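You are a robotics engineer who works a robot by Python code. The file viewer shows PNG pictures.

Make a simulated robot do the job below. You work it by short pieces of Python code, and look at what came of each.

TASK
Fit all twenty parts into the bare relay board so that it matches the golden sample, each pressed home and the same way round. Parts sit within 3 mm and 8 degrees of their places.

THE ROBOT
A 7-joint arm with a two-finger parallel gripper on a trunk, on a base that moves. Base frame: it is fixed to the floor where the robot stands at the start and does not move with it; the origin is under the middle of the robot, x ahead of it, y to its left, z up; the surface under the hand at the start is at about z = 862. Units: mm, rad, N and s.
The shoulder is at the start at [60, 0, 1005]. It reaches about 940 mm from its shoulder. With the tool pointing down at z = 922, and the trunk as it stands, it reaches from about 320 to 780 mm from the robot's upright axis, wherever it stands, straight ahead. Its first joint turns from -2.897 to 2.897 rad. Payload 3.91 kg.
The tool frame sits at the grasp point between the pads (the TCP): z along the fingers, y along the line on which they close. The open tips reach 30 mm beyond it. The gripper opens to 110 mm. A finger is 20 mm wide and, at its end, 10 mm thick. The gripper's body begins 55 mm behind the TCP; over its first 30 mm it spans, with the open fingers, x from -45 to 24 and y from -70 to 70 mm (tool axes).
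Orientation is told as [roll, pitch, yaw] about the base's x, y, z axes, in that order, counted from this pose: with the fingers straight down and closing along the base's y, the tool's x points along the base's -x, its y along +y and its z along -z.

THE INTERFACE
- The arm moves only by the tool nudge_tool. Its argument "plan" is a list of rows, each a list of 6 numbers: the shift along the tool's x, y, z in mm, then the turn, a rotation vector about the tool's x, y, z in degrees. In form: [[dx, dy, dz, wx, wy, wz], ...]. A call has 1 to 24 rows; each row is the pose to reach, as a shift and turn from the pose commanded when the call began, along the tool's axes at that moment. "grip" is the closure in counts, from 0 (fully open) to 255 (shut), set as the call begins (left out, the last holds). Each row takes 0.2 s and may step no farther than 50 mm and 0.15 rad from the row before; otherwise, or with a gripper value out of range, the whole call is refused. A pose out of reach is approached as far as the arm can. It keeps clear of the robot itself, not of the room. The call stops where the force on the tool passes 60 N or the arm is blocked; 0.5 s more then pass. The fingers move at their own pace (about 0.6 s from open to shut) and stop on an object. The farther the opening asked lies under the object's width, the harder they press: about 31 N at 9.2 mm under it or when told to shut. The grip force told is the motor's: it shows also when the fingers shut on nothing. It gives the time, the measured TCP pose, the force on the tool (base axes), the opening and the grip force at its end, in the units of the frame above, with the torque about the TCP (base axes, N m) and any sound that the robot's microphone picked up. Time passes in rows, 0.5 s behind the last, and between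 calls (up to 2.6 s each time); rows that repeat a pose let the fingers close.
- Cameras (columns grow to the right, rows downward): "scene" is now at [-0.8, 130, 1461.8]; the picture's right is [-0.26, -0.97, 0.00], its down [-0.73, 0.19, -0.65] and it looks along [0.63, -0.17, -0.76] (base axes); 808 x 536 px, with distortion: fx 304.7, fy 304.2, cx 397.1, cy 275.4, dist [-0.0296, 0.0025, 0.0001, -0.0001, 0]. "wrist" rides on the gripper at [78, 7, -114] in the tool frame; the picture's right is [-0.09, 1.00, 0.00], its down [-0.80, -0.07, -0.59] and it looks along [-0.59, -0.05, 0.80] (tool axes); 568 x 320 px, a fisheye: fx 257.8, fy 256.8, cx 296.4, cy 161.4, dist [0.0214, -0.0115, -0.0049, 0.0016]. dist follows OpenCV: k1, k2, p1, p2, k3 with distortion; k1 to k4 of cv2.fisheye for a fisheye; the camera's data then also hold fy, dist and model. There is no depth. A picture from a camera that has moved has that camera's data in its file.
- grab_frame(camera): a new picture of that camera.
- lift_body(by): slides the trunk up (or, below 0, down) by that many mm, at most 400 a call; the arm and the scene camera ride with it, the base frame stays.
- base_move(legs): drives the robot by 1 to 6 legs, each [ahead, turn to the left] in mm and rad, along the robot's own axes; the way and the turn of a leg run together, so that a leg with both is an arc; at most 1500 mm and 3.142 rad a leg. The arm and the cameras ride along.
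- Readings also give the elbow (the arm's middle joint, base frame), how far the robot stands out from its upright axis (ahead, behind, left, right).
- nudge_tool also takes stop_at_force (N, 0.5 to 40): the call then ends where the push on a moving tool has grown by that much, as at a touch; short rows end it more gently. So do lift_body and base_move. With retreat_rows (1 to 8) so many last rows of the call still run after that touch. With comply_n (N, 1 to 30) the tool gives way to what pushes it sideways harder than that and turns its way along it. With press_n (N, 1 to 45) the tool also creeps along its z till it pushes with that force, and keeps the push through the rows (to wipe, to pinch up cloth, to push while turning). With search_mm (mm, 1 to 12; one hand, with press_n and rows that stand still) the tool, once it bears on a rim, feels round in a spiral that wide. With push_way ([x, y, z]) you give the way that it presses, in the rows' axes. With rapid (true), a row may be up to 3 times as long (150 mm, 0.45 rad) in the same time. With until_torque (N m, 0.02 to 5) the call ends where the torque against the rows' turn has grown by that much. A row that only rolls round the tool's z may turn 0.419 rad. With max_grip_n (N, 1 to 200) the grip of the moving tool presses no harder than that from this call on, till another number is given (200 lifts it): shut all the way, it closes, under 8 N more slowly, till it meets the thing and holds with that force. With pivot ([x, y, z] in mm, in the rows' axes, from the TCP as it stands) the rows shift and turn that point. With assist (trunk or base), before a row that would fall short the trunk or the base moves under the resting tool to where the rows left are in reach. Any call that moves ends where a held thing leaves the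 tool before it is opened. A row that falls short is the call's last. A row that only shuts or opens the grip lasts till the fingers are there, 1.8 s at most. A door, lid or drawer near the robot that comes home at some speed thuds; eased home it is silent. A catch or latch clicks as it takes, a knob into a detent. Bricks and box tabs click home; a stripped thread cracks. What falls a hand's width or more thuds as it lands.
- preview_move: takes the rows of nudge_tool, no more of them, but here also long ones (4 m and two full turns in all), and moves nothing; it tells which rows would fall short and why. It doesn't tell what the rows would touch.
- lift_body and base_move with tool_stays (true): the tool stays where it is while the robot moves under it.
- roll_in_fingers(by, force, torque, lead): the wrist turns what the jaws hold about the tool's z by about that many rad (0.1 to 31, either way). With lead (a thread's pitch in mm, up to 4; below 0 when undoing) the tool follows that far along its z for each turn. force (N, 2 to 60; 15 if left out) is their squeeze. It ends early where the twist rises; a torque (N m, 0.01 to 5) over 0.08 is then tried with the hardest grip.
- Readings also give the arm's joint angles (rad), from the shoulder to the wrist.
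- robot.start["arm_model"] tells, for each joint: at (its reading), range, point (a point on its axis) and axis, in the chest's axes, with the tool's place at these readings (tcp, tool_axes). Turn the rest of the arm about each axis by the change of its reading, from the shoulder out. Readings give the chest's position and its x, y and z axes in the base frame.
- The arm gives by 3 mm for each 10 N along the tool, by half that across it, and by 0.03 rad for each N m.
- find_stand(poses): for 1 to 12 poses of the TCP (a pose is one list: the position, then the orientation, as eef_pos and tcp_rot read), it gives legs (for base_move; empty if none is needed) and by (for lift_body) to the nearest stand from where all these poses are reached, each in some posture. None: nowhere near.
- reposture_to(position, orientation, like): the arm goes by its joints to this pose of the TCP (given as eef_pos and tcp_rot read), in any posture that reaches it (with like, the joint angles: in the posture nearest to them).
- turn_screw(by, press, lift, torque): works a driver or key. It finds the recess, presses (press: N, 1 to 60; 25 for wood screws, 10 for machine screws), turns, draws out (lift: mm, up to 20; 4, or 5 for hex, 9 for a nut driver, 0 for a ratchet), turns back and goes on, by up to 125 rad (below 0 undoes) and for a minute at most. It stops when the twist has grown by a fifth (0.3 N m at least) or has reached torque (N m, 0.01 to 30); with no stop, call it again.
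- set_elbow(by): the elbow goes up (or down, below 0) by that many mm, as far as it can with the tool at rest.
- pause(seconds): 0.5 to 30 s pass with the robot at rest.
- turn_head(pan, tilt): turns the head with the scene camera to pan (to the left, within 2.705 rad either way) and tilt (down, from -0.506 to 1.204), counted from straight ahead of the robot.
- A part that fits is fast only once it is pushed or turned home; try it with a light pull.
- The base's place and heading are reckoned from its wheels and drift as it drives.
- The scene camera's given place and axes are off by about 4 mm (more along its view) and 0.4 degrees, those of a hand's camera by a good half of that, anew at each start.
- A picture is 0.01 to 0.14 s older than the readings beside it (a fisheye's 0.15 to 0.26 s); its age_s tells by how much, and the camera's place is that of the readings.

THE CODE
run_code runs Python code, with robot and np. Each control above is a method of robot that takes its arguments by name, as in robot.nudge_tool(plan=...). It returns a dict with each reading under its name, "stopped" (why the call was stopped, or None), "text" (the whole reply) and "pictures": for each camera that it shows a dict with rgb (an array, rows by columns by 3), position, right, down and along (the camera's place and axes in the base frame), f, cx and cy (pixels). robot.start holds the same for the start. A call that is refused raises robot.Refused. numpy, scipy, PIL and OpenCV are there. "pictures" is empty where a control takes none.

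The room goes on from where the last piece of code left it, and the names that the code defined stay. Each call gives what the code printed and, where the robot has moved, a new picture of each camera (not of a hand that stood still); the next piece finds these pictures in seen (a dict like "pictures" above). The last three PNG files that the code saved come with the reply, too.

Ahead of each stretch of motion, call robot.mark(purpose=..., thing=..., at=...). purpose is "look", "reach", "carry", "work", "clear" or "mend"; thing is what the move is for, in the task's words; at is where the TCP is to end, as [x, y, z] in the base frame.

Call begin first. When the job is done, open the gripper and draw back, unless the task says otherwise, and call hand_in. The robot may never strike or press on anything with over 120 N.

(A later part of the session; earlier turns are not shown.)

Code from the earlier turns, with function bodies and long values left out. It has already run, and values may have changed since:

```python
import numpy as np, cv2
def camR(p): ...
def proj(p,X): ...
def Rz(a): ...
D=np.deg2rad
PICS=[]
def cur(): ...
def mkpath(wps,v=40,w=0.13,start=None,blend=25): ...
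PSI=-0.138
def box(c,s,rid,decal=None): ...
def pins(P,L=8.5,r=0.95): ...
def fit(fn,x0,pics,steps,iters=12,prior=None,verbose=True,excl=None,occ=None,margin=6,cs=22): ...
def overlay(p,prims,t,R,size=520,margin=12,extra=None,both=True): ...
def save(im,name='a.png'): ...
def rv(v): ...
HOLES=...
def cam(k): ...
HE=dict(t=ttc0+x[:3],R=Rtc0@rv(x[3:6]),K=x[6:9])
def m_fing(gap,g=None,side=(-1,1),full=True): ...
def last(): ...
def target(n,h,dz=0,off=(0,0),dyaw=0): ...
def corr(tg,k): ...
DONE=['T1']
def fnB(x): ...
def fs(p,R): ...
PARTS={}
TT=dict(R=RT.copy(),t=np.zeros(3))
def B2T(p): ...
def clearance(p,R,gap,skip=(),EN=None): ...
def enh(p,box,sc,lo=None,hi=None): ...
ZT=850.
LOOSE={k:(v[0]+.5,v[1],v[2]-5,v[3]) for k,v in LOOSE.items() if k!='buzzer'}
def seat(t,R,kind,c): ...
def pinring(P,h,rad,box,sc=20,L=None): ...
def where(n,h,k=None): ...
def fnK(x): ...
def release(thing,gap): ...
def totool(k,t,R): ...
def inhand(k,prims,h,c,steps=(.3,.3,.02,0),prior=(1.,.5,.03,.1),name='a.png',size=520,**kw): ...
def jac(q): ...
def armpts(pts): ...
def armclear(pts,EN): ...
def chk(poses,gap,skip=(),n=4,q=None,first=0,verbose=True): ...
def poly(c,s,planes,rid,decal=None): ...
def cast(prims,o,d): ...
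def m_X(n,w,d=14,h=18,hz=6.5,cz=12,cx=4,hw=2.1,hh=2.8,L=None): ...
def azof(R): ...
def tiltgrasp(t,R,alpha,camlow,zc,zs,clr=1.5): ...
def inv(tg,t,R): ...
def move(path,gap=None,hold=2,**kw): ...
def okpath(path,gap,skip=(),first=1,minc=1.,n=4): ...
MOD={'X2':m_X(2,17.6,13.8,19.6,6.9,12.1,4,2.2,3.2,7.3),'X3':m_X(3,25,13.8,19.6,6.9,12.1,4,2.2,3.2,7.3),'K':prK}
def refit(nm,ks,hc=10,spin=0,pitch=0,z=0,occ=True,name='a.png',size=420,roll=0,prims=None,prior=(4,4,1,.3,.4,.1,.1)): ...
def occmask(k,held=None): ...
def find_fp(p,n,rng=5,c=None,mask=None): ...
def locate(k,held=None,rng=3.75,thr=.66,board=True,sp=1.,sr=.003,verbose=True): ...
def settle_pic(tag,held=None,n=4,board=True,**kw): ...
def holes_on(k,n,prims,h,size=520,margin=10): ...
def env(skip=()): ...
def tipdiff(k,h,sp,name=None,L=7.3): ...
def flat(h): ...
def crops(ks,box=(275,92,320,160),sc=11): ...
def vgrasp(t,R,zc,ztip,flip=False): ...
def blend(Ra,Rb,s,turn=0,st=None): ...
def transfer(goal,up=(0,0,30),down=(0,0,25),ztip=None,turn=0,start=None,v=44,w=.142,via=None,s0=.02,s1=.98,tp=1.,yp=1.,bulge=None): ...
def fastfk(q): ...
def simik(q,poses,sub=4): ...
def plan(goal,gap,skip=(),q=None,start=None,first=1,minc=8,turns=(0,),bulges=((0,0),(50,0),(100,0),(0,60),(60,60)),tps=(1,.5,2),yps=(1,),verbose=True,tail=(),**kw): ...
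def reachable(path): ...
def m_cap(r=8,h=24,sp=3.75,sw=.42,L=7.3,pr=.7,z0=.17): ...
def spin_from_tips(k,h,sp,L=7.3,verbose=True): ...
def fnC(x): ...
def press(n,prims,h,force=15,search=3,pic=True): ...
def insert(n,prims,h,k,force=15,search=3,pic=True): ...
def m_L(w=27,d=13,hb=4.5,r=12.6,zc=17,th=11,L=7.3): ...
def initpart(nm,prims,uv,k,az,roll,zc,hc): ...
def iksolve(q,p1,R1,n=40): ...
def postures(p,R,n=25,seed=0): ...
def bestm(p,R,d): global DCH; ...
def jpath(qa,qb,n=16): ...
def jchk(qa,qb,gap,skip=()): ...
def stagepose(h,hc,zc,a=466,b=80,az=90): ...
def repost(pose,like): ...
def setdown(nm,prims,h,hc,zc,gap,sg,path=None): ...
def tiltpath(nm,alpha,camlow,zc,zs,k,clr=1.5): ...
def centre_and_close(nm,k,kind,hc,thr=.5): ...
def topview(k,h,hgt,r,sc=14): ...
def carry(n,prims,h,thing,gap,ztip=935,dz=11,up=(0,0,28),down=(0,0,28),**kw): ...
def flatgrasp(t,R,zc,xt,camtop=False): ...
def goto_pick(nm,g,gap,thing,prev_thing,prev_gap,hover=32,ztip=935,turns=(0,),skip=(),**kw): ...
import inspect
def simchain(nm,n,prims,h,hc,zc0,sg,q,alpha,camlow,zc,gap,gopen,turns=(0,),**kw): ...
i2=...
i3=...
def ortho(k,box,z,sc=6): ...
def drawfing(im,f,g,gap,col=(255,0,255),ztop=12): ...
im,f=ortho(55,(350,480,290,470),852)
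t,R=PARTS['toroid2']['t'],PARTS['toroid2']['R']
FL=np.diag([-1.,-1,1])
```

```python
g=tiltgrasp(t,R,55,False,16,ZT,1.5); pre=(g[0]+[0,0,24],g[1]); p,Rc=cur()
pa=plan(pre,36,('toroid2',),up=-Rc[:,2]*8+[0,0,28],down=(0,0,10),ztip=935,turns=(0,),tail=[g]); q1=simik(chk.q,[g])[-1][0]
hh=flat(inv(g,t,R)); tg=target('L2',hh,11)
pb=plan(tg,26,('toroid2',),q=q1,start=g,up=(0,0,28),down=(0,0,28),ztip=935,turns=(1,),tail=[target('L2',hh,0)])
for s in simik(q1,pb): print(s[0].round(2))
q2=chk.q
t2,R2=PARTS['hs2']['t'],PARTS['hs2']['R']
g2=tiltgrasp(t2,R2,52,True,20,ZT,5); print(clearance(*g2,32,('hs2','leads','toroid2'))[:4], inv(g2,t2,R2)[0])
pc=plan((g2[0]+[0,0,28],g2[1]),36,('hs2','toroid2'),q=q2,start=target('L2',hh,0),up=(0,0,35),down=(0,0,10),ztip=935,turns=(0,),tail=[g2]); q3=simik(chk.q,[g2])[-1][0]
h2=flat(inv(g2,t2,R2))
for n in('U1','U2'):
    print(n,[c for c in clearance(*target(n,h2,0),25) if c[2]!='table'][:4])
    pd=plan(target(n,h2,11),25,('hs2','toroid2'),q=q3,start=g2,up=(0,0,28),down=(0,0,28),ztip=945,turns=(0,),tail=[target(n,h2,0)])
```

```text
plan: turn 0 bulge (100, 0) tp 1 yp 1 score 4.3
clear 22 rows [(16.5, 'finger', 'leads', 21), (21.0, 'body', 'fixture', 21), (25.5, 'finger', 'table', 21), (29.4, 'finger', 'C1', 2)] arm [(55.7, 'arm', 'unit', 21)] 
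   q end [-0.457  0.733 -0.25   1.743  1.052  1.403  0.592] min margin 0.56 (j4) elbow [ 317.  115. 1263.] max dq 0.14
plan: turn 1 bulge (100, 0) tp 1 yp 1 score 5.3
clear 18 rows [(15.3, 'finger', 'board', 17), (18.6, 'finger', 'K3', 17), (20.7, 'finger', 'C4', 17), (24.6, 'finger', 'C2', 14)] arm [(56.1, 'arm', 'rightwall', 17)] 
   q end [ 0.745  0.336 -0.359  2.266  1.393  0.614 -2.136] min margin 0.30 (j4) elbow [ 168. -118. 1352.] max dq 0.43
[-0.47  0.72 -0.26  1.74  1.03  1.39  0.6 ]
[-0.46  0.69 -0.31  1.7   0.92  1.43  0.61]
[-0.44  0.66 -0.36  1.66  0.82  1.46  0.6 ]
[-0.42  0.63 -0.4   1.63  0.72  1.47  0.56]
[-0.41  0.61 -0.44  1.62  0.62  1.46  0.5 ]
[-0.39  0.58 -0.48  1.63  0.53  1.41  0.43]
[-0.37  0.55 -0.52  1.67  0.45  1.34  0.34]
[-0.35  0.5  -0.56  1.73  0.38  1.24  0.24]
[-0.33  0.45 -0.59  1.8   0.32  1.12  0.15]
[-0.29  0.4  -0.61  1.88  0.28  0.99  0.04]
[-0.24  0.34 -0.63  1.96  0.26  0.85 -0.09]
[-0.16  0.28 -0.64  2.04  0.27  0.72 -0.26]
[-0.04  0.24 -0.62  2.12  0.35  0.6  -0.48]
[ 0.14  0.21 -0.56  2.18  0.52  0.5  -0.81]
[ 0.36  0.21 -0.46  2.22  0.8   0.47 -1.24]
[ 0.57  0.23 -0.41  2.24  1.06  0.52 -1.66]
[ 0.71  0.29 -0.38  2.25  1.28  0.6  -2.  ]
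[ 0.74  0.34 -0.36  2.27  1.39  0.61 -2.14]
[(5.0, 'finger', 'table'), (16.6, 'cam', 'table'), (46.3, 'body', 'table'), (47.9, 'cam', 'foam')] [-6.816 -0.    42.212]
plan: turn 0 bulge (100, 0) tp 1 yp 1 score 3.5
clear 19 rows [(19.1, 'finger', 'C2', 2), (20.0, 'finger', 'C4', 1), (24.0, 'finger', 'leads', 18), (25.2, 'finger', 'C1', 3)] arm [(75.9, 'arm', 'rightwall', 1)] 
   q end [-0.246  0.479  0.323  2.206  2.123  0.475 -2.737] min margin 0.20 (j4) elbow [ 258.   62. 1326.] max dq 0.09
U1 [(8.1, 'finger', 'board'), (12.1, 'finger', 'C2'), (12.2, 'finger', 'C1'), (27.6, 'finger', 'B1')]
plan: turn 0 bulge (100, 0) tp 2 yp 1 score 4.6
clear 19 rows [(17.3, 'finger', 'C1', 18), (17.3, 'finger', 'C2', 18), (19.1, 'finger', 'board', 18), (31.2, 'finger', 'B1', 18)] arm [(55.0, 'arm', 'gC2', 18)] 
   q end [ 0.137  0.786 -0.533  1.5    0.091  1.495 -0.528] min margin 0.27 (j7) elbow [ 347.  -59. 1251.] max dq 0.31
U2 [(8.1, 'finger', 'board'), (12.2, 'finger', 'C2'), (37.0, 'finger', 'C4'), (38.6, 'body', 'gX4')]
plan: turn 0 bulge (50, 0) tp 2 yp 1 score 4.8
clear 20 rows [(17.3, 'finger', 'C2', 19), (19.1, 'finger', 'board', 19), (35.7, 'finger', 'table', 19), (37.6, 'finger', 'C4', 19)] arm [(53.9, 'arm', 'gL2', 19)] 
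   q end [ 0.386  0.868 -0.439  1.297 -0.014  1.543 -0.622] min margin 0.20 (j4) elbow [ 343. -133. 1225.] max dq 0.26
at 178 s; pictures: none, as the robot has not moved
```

```python
def go(path,g,thing,prev_thing,prev_gap,gap,nm,board=False):
    assert plan.c>3 and chk.mar>.03
    if not reachable(path): print('NOT MOVED'); return None
    release(prev_thing,prev_gap); robot.mark(purpose='reach',thing=thing,at=list(g[0]))
    if abs(gap-prev_gap)>=3: move(path,gap=gap)
    else: move(path)
    return settle_pic(nm+' pre',board=board)
pa=plan(pre,36,('toroid2',),up=-Rc[:,2]*8+[0,0,28],down=(0,0,10),ztip=935,turns=(0,),tail=[g])
k=go(pa,g,'toroid choke','red relay',36,36,'toroid2')
refit('toroid2',[54,55,k][::-1],hc=18.3,z=.3,pitch=.03,spin=.03,name='a.png',prior=(4,4,2,.3,.2,.1,.1))
```

```text
plan: turn 0 bulge (100, 0) tp 1 yp 1 score 4.3
clear 22 rows [(16.5, 'finger', 'leads', 21), (21.0, 'body', 'fixture', 21), (25.5, 'finger', 'table', 21), (29.4, 'finger', 'C1', 2)] arm [(55.7, 'arm', 'unit', 21)] 
   q end [-0.457  0.733 -0.25   1.743  1.052  1.403  0.592] min margin 0.56 (j4) elbow [ 317.  115. 1263.] max dq 0.14
released: gap 36.0 F [-0.4, 0.7, -1.3] []
t 183.1 pos [471.0, 278.1, 901.0] rot [0.0, 0.963, -0.96] F [-0.22, -0.03, 0.22] T [0.04, -0.01, 0.02] gap 36.0 gf 0.1 stop None
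   q [-0.44, 0.73, -0.23, 1.747, 1.042, 1.395, 0.593] elbow [318.8, 110.2, 1267.8]
   >> joints allow a turn about the tool's z of: [2.443, -5.236]
pic 64 wrist toroid2 pre
pnp 64 2 [-0.621  0.443  0.368] [-0.735  0.638 -1.523] rms 0.14 | slots 2 
toroid2 moved [-1.52   0.096  2.049] az -0.6 spin -1.1 pitch 0.5 roll 0.0 sd [0.2 0.4 0.4 0. ] cost 94 | c [417.  354.  859.2] az -47.7 y axis up -5.6 front up
at 183 s; pictures: scene, wrist, a.png
```

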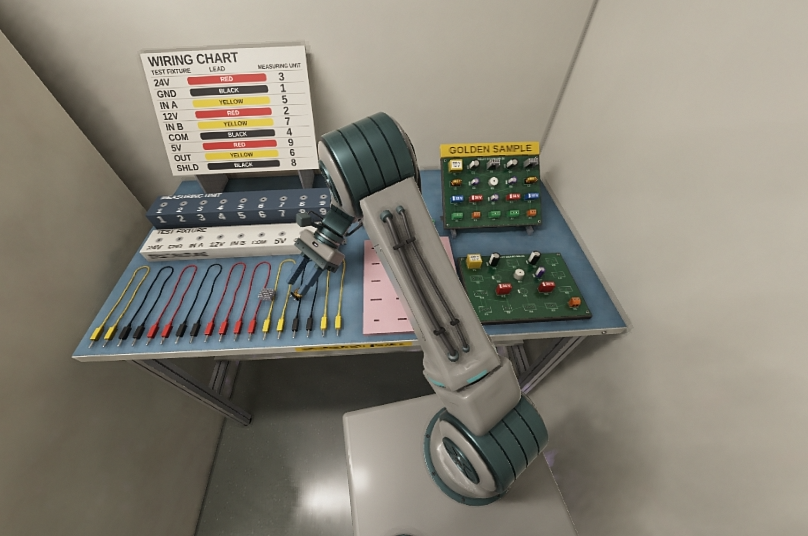

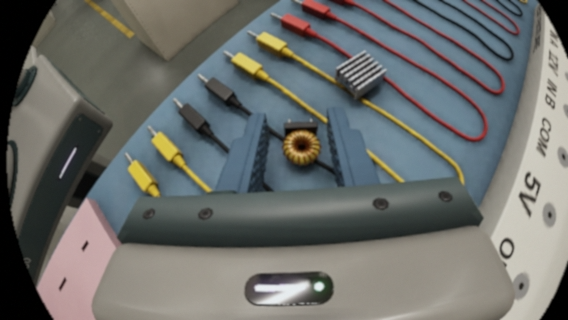

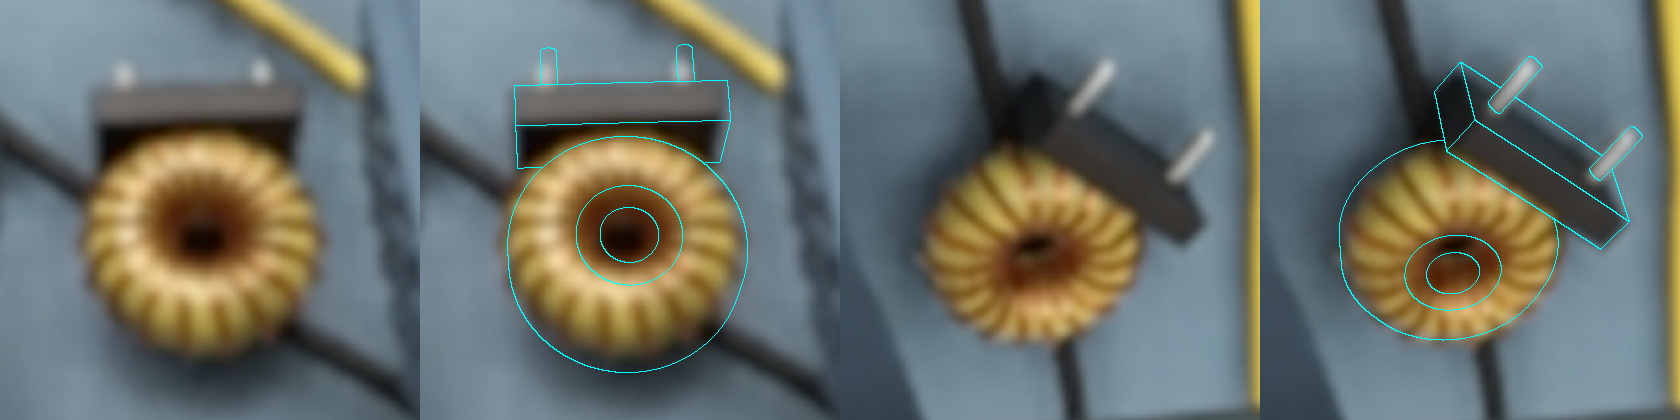

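```python
def occ_any(V):
    ID,_,dep=cast(m_fing(V.p['gap']),HE['t'],V.d@(camR(V.p).T@HE['R'].T)); return ID,dep
def shapefit(nm,ks,mk,s0,ssteps,hc,psteps=(.3,.3,.3,.02,.03,.03),name='a.png',size=400,sprior=2.):
    P_=PARTS[nm]; t0,R0_=P_['t'],P_['R']; c=np.array([0,0,hc]); pc=t0+R0_@c; pics=[cam(k) for k in ks]
    hz=np.cross([0,0,1.],R0_[:,2]); hz/=np.linalg.norm(hz)
    def fn(x): R=Rz(x[3])@rv(hz*x[5])@R0_@Rz(x[4]); return mk(*x[6:]),pc+x[:3]-R@c,R
    x=fit(fn,np.r_[np.zeros(6),s0],pics,np.r_[psteps,ssteps],prior=np.r_[4,4,2,.3,.3,.15,np.ones(len(s0))*sprior],occ=occ_any,verbose=False,iters=25)
    pr,t,R=fn(x); P_.update(prims=pr,t=t,R=R)
    print(nm,'moved',x[:3],np.rad2deg(x[3:6]),'shape',x[6:].round(2),'sd',fit.sd[6:].round(2),'cost %.0f'%fit.cost,'| c',B2T(t+R@c).round(1),'az %.1f'%np.rad2deg(azof(R)),'y up %.1f z up %.1f'%(np.rad2deg(np.arcsin(R[2,1])),np.rad2deg(np.arcsin(R[2,2]))))
    ims=[overlay(p,pr,t,R,size=size,margin=7) for p in pics]
    if len(ims)%2: ims.append(ims[0]*0)
    save(np.vstack([np.hstack(ims[i:i+2]) for i in range(0,len(ims),2)]),name); return x[6:]
sL=shapefit('toroid2',[64,55,54],m_L,[24,12,5,13,17.8,11.5],[.3]*6,18)
```

```text
toroid2 moved [ 0.321 -0.559  1.406] [-0.262  0.304 -3.804] shape [23.64 10.93  4.74 12.39 17.04 11.31] sd [0.18 0.29 0.12 0.05 0.1  0.29] cost 85 | c [417.2 353.7 860.6] az -48.0 y up -5.3 z up 2.2
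at 183 s; pictures: a.png
```

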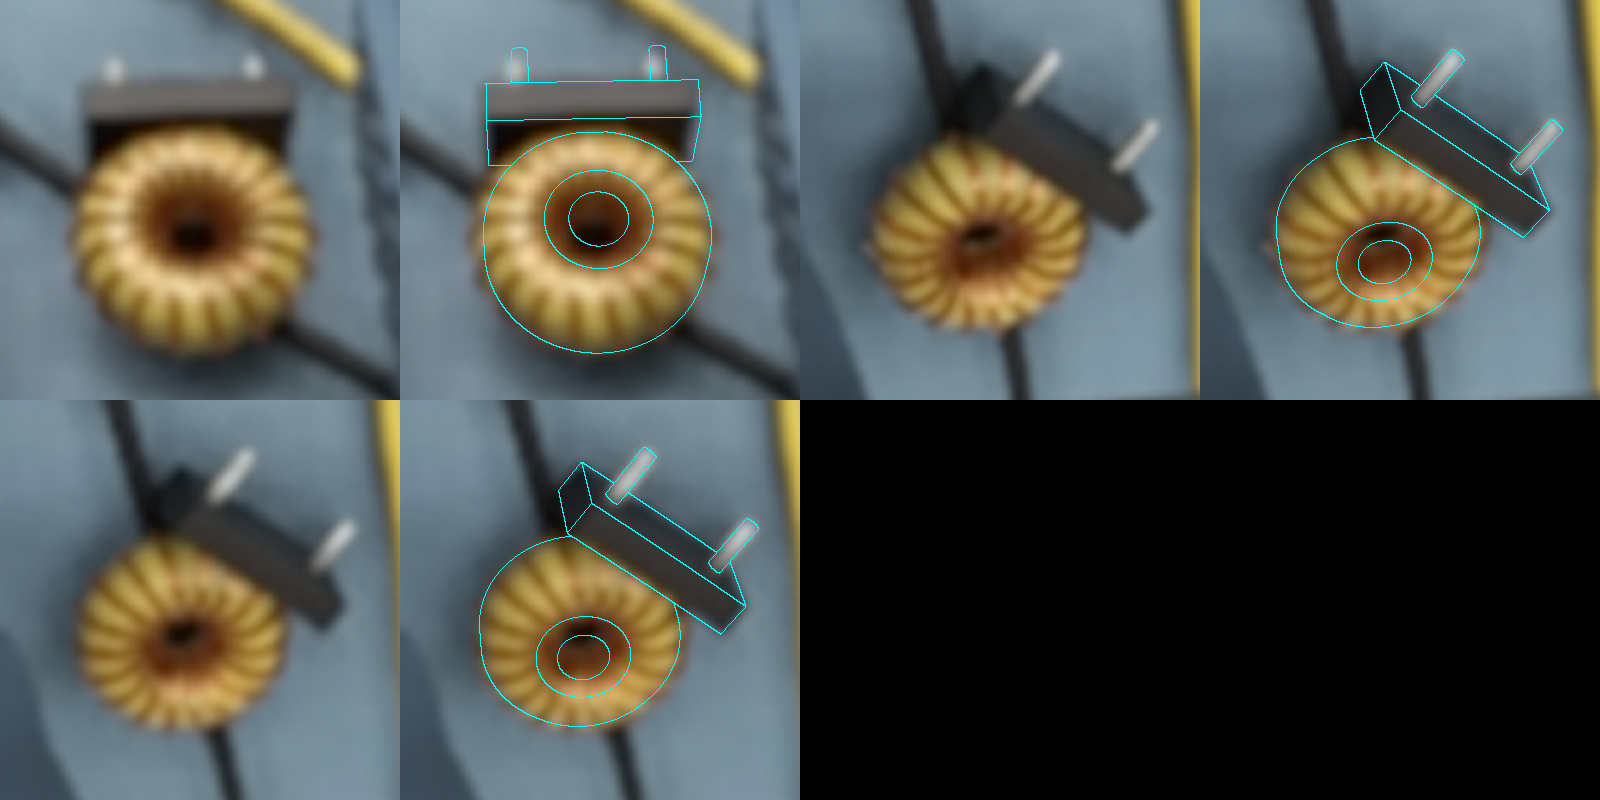

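```python
MOD['L']=m_L(23.8,11.5,4.8,12.6,17.0,11.3); P_=PARTS['toroid2']; P_['prims']=prims=MOD['L']; t,R=P_['t'],P_['R']
g=tiltgrasp(t,R,55,False,15,ZT,3.0); print('ring centre in tool',inv(g,t+R@[0,0,17],R)[0],clearance(*g,36,('toroid2','leads'))[:3])
gc=corr(g,k)
r=move(mkpath([gc],v=12),hold=2,stop_at_force=4)
k=settle_pic('toroid2 open',board=False)
refit('toroid2',[k,64,55],hc=17,z=.3,pitch=.03,spin=.03,name='a.png',prior=(4,4,2,.3,.2,.1,.1))
tt,Rr=totool(k,P_['t'],P_['R']); print(tt+Rr@[0,0,17],Rr)
```

```text
ring centre in tool [-4.931  0.    24.011] [(3.0, 'finger', 'table'), (12.3, 'body', 'fixture'), (23.1, 'body', 'table')]
t 184.6 pos [473.6, 281.9, 878.6] rot [-0.002, 0.96, -0.971] F [-0.25, -0.32, -0.22] T [0.01, -0.02, 0.02] gap 36.0 gf 0.0 stop None
   q [-0.435, 0.773, -0.218, 1.744, 1.061, 1.365, 0.565] elbow [330.2, 113.4, 1250.5]
   >> joints allow a turn about the tool's z of: [2.443, -5.236]
pic 65 wrist toroid2 open
too few features
toroid2 moved [ 0.315  0.166 -0.4  ] az 0.2 spin 0.1 pitch -0.6 roll 0.0 sd [0.2 0.4 0.4 0. ] cost 107 | c [416.8 354.6 860.2] az -47.8 y axis up -5.3 front up
[-5.527 -3.052 24.215] [[-0.843 -0.079 -0.532]
 [-0.091  0.996 -0.003]
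 [ 0.53   0.046 -0.847]]
at 185 s; pictures: scene, wrist, a.png
```

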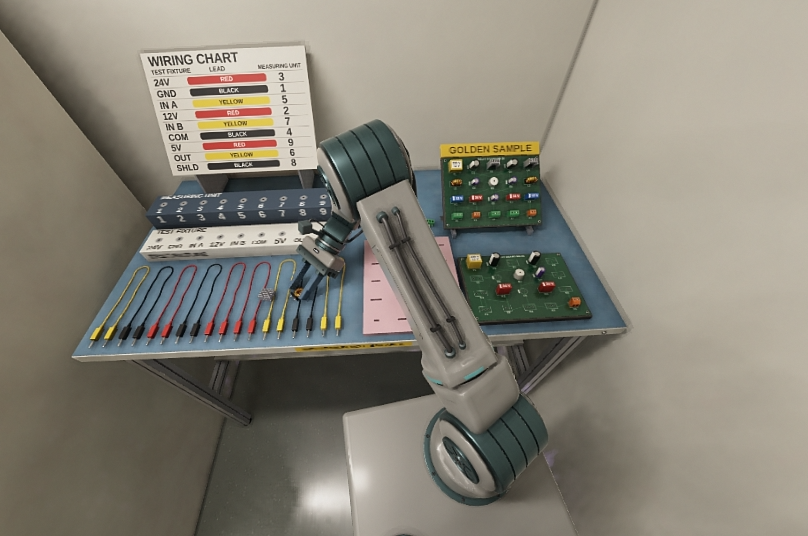

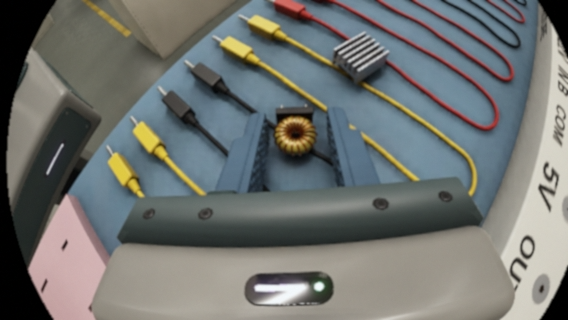

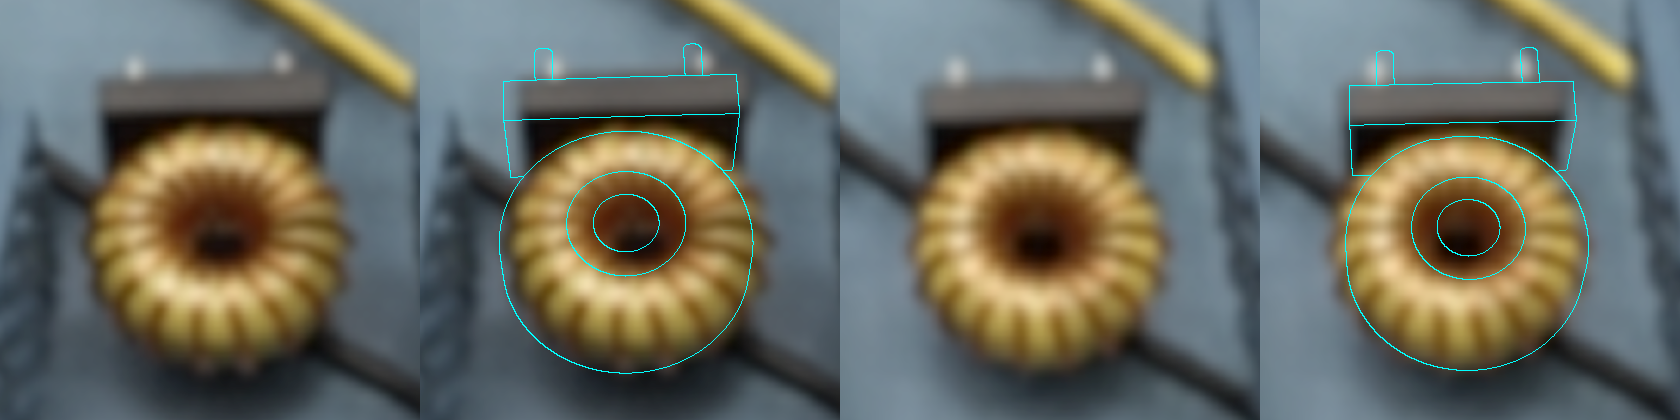

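```python
refit('toroid2',[k],hc=17,name=None)
h0=centre_and_close('toroid2',k,'box',17); kc=last()
h=inhand(kc,prims,h0,(0,0,17),steps=(.3,.3,.02,.02),prior=(1,.7,.03,.06),name='a.png')
print(h0,h)
```

```text
toroid2 moved [1.173 0.943 0.   ] az 0.3 spin 0.0 pitch 0.0 roll 0.0 sd [0.5 0.  0.  0. ] cost 119 | c [417.8 355.7 860.2] az -47.5 y axis up -5.3 front up
  off centre -1.55
  closed: gap 26.3 F [0.01, 0.02, 0.34]
pic 66 wrist toroid2 closed
in hand: dx -1.04 dz 1.84 pitch -1.6 spin -3.4 sd [0.198 0.386] [0.688 0.688] cost 109 t [ 2.133  0.    40.796]
(array([ 3.584,  0.   , 38.701]), array([[-0.847,  0.   , -0.532],
       [-0.   ,  1.   , -0.   ],
       [ 0.532, -0.   , -0.847]])) (array([ 2.133,  0.   , 40.796]), array([[-0.86 , -0.051, -0.508],
       [-0.059,  0.998, -0.   ],
       [ 0.507,  0.03 , -0.862]]))
at 186 s; pictures: scene, wrist, a.png
```

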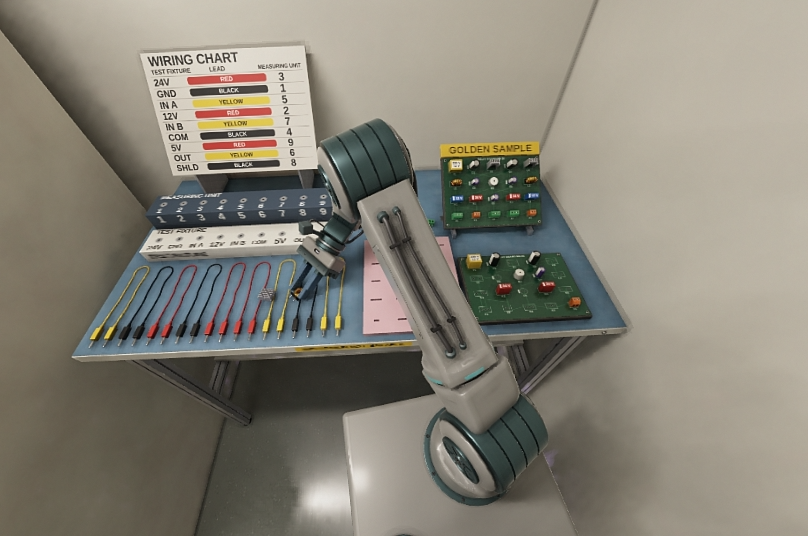

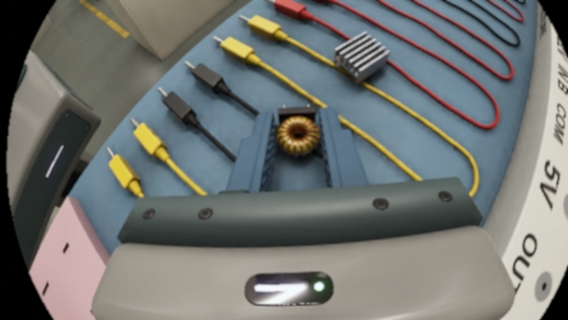

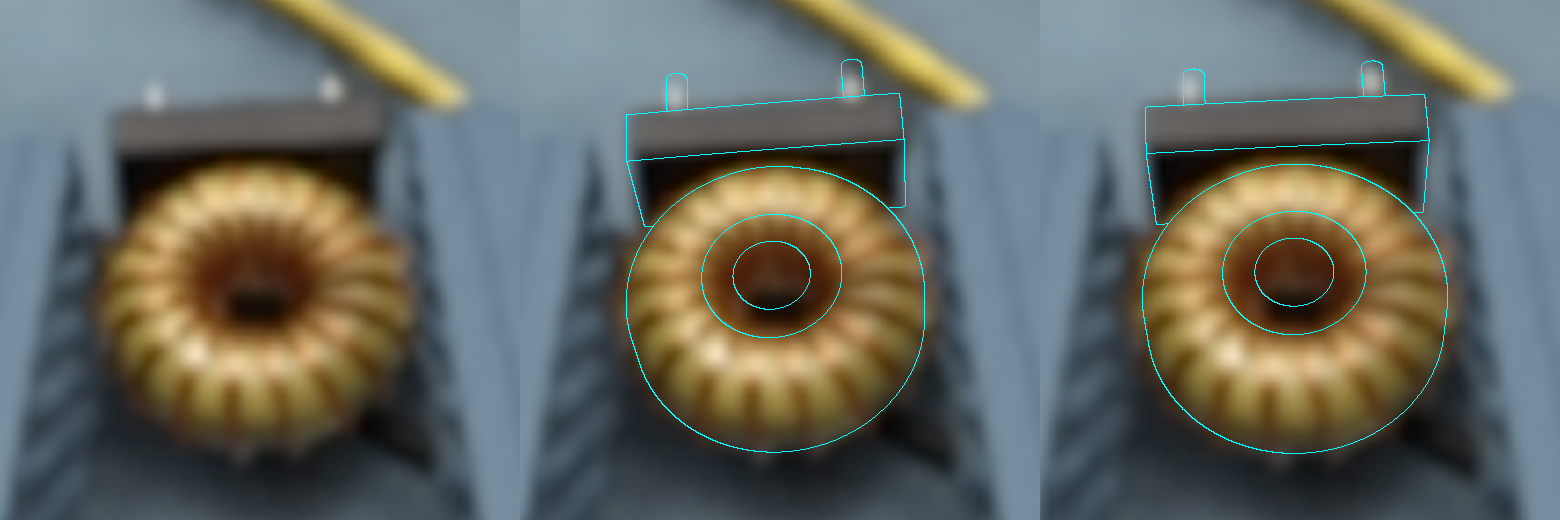

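```python
LOOSE.pop('toroid2'); hm=((h[0]+h0[0])/2,h[1])
k=carry('L2',prims,hm,'toroid choke',26.3,turns=(1,),skip=('leads',))
if k: 
    h=inhand(k,prims,hm,(0,0,17),steps=(.3,.3,.02,.02),prior=(1,.7,.03,.06),name='c.png',size=400); where('L2',h,k); save(holes_on(k,'L2',prims,h),'a.png')
```

```text
seated clearance [(4.8, 'finger', 'board'), (14.8, 'finger', 'K3'), (17.3, 'finger', 'C4')]
plan: turn 1 bulge (60, 60) tp 1 yp 1 score 4.8
clear 18 rows [(15.8, 'finger', 'board', 17), (19.9, 'finger', 'K3', 17), (20.4, 'finger', 'C4', 17), (30.1, 'finger', 'C2', 14)] arm [(48.8, 'arm', 'rightwall', 17)] 
   q end [ 0.653  0.353 -0.437  2.203  1.176  0.63  -1.951] min margin 0.34 (j4) elbow [ 181. -112. 1351.] max dq 0.36
t 190.1 pos [367.2, -342.5, 914.2] rot [0.0, -0.537, -0.082] F [0.09, -0.14, -0.46] T [0.0, 0.02, 0.02] gap 26.3 gf 31.1 stop None
   q [0.634, 0.354, -0.45, 2.196, 1.176, 0.634, -1.941] elbow [182.2, -111.2, 1350.1]
   >> joints allow a turn about the tool's z of: [5.061, -1.047]
pic 67 wrist L2 over holes
pnp 67 8 [-0.096 -2.122  0.987] [-0.545 -2.205 -2.43 ] rms 0.33 | slots 1 U1(-0.4,-0.1) L1(0.3,0.3) C3(-0.3,-1.0) L2(-0.4,-0.9) K1(0.1,0.1) C5(0.0,-0.1) K4(0.0,-0.1)
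L2 base at [ 4.291 -0.173 13.046] pin tips [ 4.343 -0.172  5.446] rot deg [ 0.002 -0.385 -0.011]
in hand: dx -0.26 dz 0.51 pitch -0.8 spin -4.1 sd [0.196 0.305] [0.513 0.595] cost 48 t [ 2.397  0.    40.378]
L2 base at [ 5.009 -0.13  12.743] pin tips [ 5.163 -0.124  5.145] rot deg [ 0.09  -1.158 -4.145]
at 190 s; pictures: scene, wrist, c.png, a.png
```

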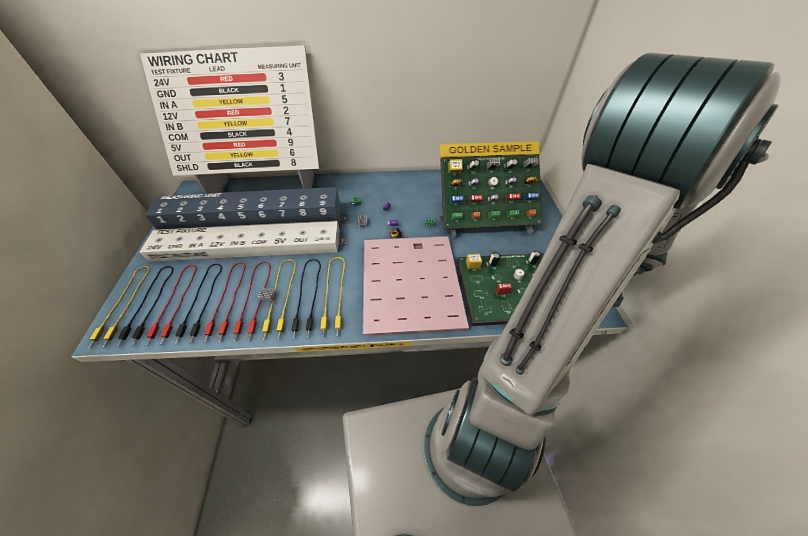

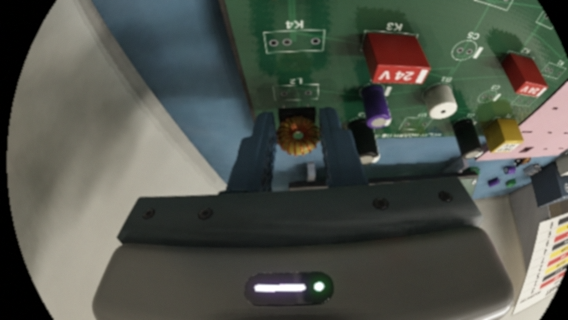

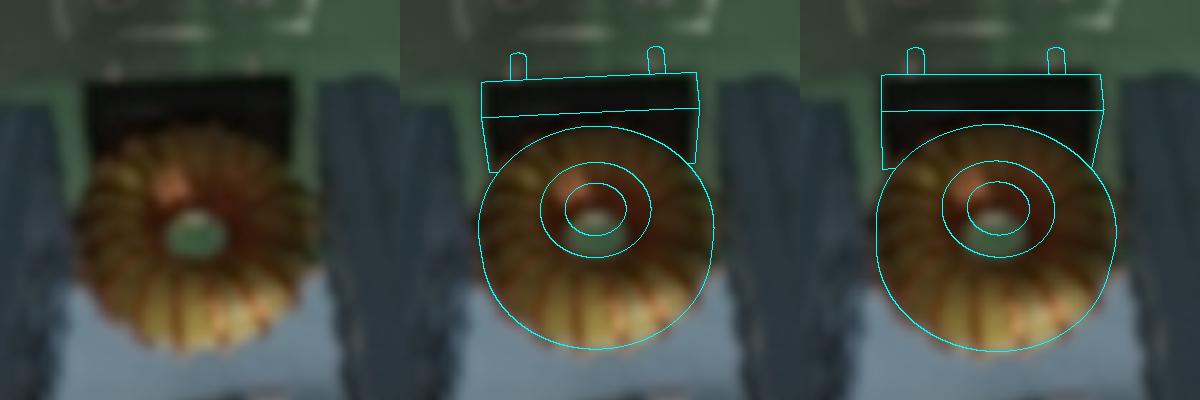

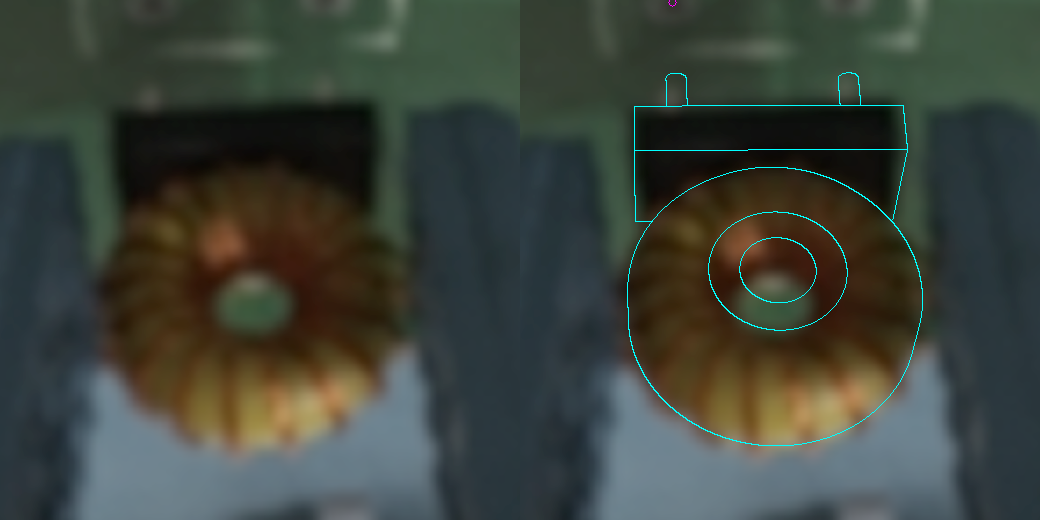

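```python
hm2=((hm[0]+h[0])/2,hm[1]@Rz(D(-.8)))
ok,h2,kk=insert('L2',prims,hm2,k)
print(ok)
```

```text
L2 base at [ 4.65  -0.152 12.895] pin tips [ 4.701 -0.151  5.295] rot deg [ 0.005 -0.385 -0.811]
  lowered: [0.3, -0.5, -0.2] stopped in row 7: 
pic 68 wrist L2 touch
L2 base at [-1.397  0.352  7.505] pin tips [-1.363  0.351 -0.095] rot deg [-0.005 -0.257 -0.008]
  press 8.3 s F [-0.37, -0.01, 7.43] gap 26.1 ['the tool went since the first touch: [1.9, 0.2, -6.4]', 'heard: snap'] stopped in row 5: it sank and bears again, or is held from two sides; the commanded pose is now the measured one
pic 69 wrist L2 pressed
L2 base at [ 1.125  0.755 -0.848] pin tips [ 1.34   0.934 -8.443] rot deg [ 1.386 -1.592 -2.591]
True
at 200 s; pictures: scene, wrist, a.png
```

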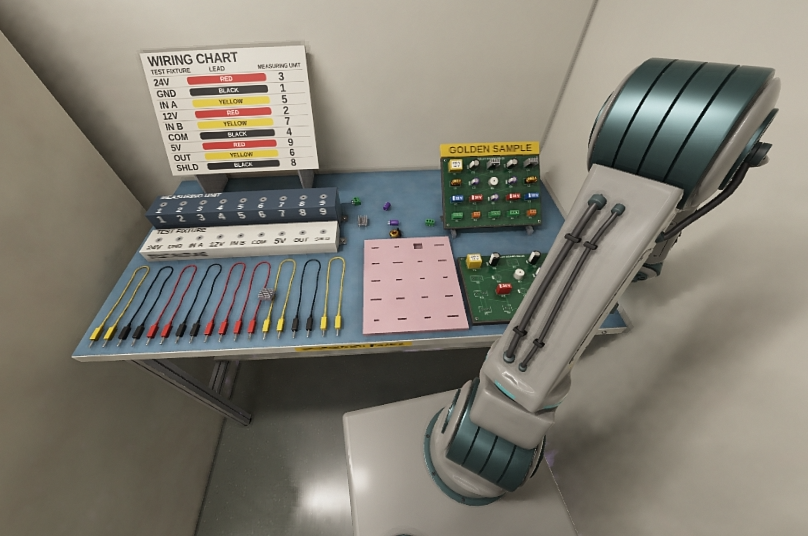

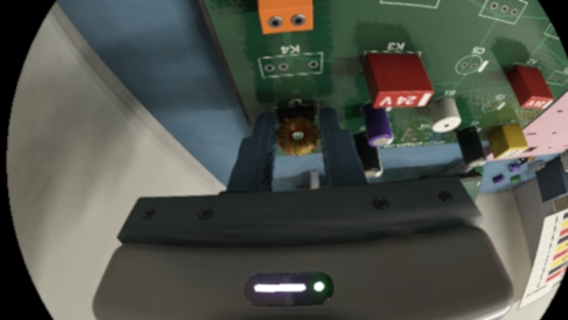

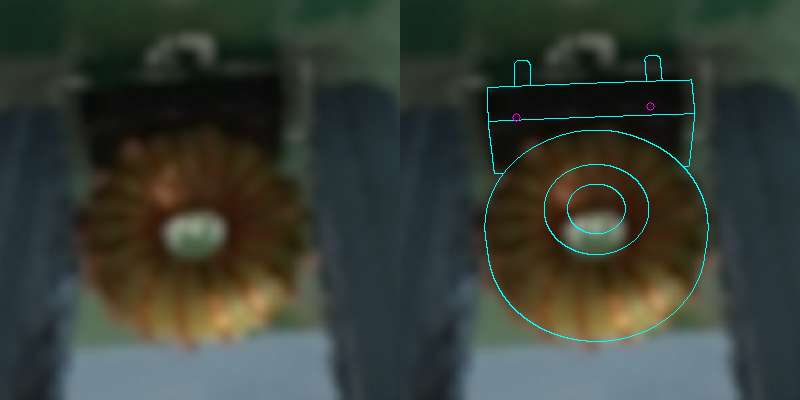

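```python
DONE.append('L2')
def m_U2(w=25,H=30,x0=-3,x1=10,tp=3,tt=4.5,wt=16,ht=20,L=7.3,ft=1.6):
    p=(w-ft)/5
    o=[box([x0+tp/2,0,H/2],[tp,w,H],1)]
    o+=[box([(x0+tp+x1)/2,(i-2.5)*p,H/2],[x1-x0-tp,ft,H],2) for i in range(6)]
    o+=[box([x0-tt/2,0,2+ht/2],[tt,wt,ht],3)]
    return o+pins(HOLES['U'],L)
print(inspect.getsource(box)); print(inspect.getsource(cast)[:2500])
ims=[enh(PICS[64],(325,40,395,110),7),enh(PICS[65],(325,22,395,92),7)]
save(np.hstack(ims),'a.png')
# golden heatsinks
save(enh(PICS[2],(0,0,568,320),3),'b.png')
```

```text
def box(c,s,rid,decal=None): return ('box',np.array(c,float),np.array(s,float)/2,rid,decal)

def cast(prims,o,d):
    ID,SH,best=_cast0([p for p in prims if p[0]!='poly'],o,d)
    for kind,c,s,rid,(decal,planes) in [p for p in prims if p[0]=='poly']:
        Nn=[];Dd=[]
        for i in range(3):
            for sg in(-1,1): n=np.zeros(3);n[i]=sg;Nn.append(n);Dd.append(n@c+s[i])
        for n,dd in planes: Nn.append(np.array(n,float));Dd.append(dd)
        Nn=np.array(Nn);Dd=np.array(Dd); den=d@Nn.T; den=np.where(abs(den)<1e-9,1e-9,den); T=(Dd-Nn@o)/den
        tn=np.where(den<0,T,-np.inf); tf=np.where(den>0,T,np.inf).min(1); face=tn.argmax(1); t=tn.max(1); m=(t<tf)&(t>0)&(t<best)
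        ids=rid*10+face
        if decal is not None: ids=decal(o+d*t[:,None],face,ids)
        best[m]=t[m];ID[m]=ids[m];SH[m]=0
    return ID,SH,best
at 200 s; pictures: a.png, b.png
```

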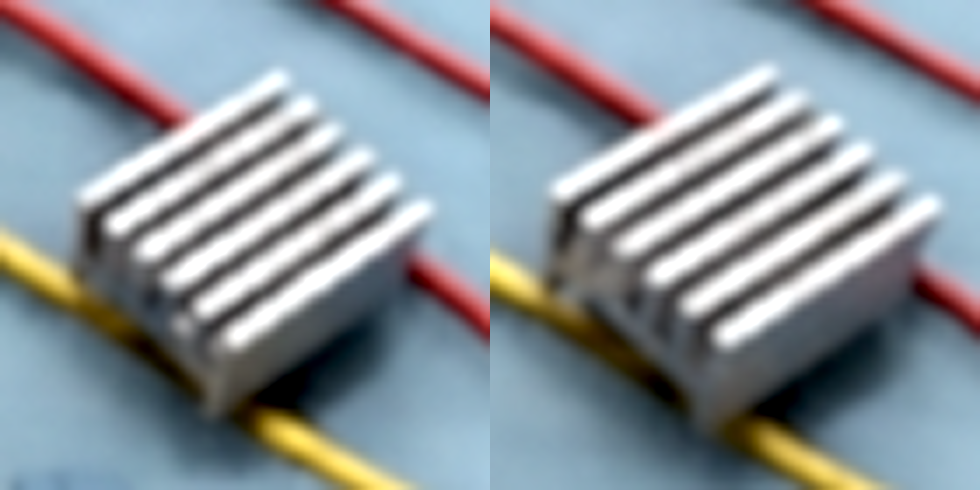

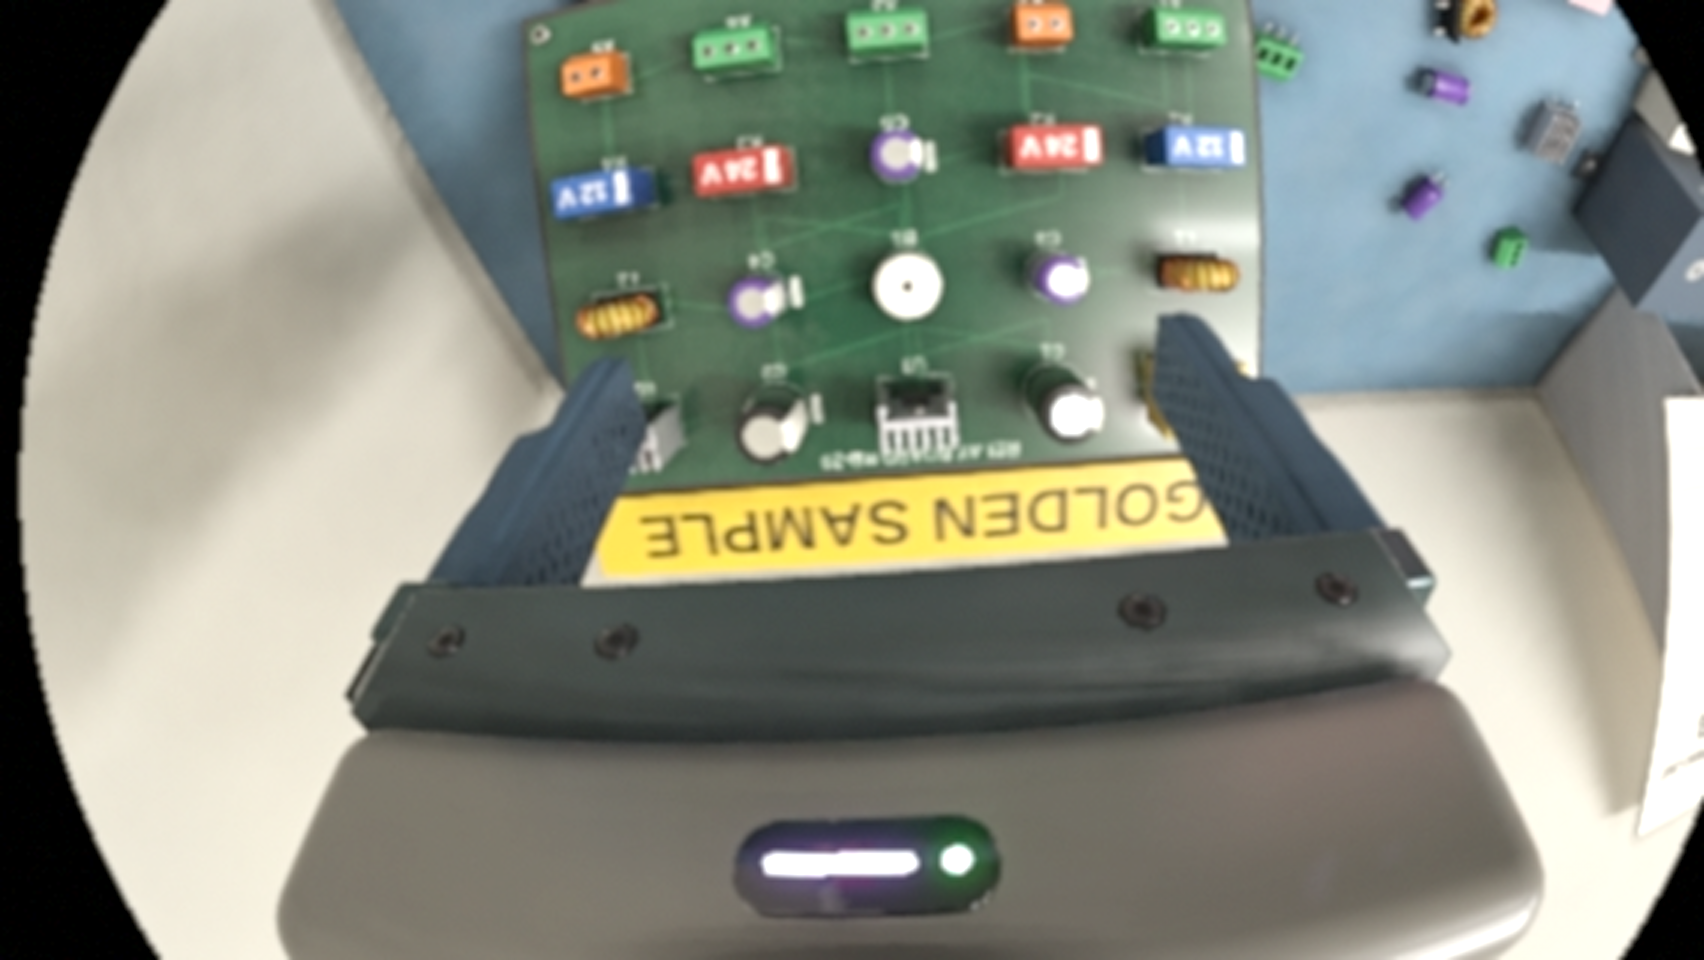

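```python
import copy
SAVE_hs1=copy.copy(PARTS['hs1'])
mk=lambda w,H,x0,x1: m_U2(w,H,x0,x1)
for i in range(2): s1=shapefit('hs1',[57,58,59,49],mk,[25,30,-3,10],[.3]*4,15,name='a.png')
for i in range(2): s2=shapefit('hs2',[64,65,54,55],lambda w,H: m_U2(w,H,s1[2],s1[3]),[25,30],[.3]*2,15,name='b.png')
```

```text
hs1 moved [ 0.593 -0.139 -0.618] [-0.334 -0.189 -1.246] shape [25.16 30.97 -5.17  7.78] sd [0.07 0.25 0.19 0.19] cost 65 | c [665.7 203.1 858.4] az -1.1 y up 0.2 z up 1.2
hs1 moved [-0.02  -0.071 -0.165] [-0.01  -0.242  0.328] shape [25.2  31.01 -5.82  7.93] sd [0.07 0.28 0.19 0.19] cost 67 | c [665.7 203.  858.2] az -1.1 y up 0.4 z up 0.9
hs2 moved [ 1.253  0.968 -0.25 ] [1.541 0.254 2.474] shape [25.18 30.44] sd [0.04 0.1 ] cost 110 | c [417.3 431.1 861.2] az -102.1 y up 1.9 z up 0.4
hs2 moved [ 0.17   0.407 -0.104] [-0.126 -0.283 -0.054] shape [25.26 30.78] sd [0.04 0.11] cost 110 | c [417.4 431.5 861.1] az -102.2 y up 2.2 z up 0.4
at 200 s; pictures: a.png, b.png
```

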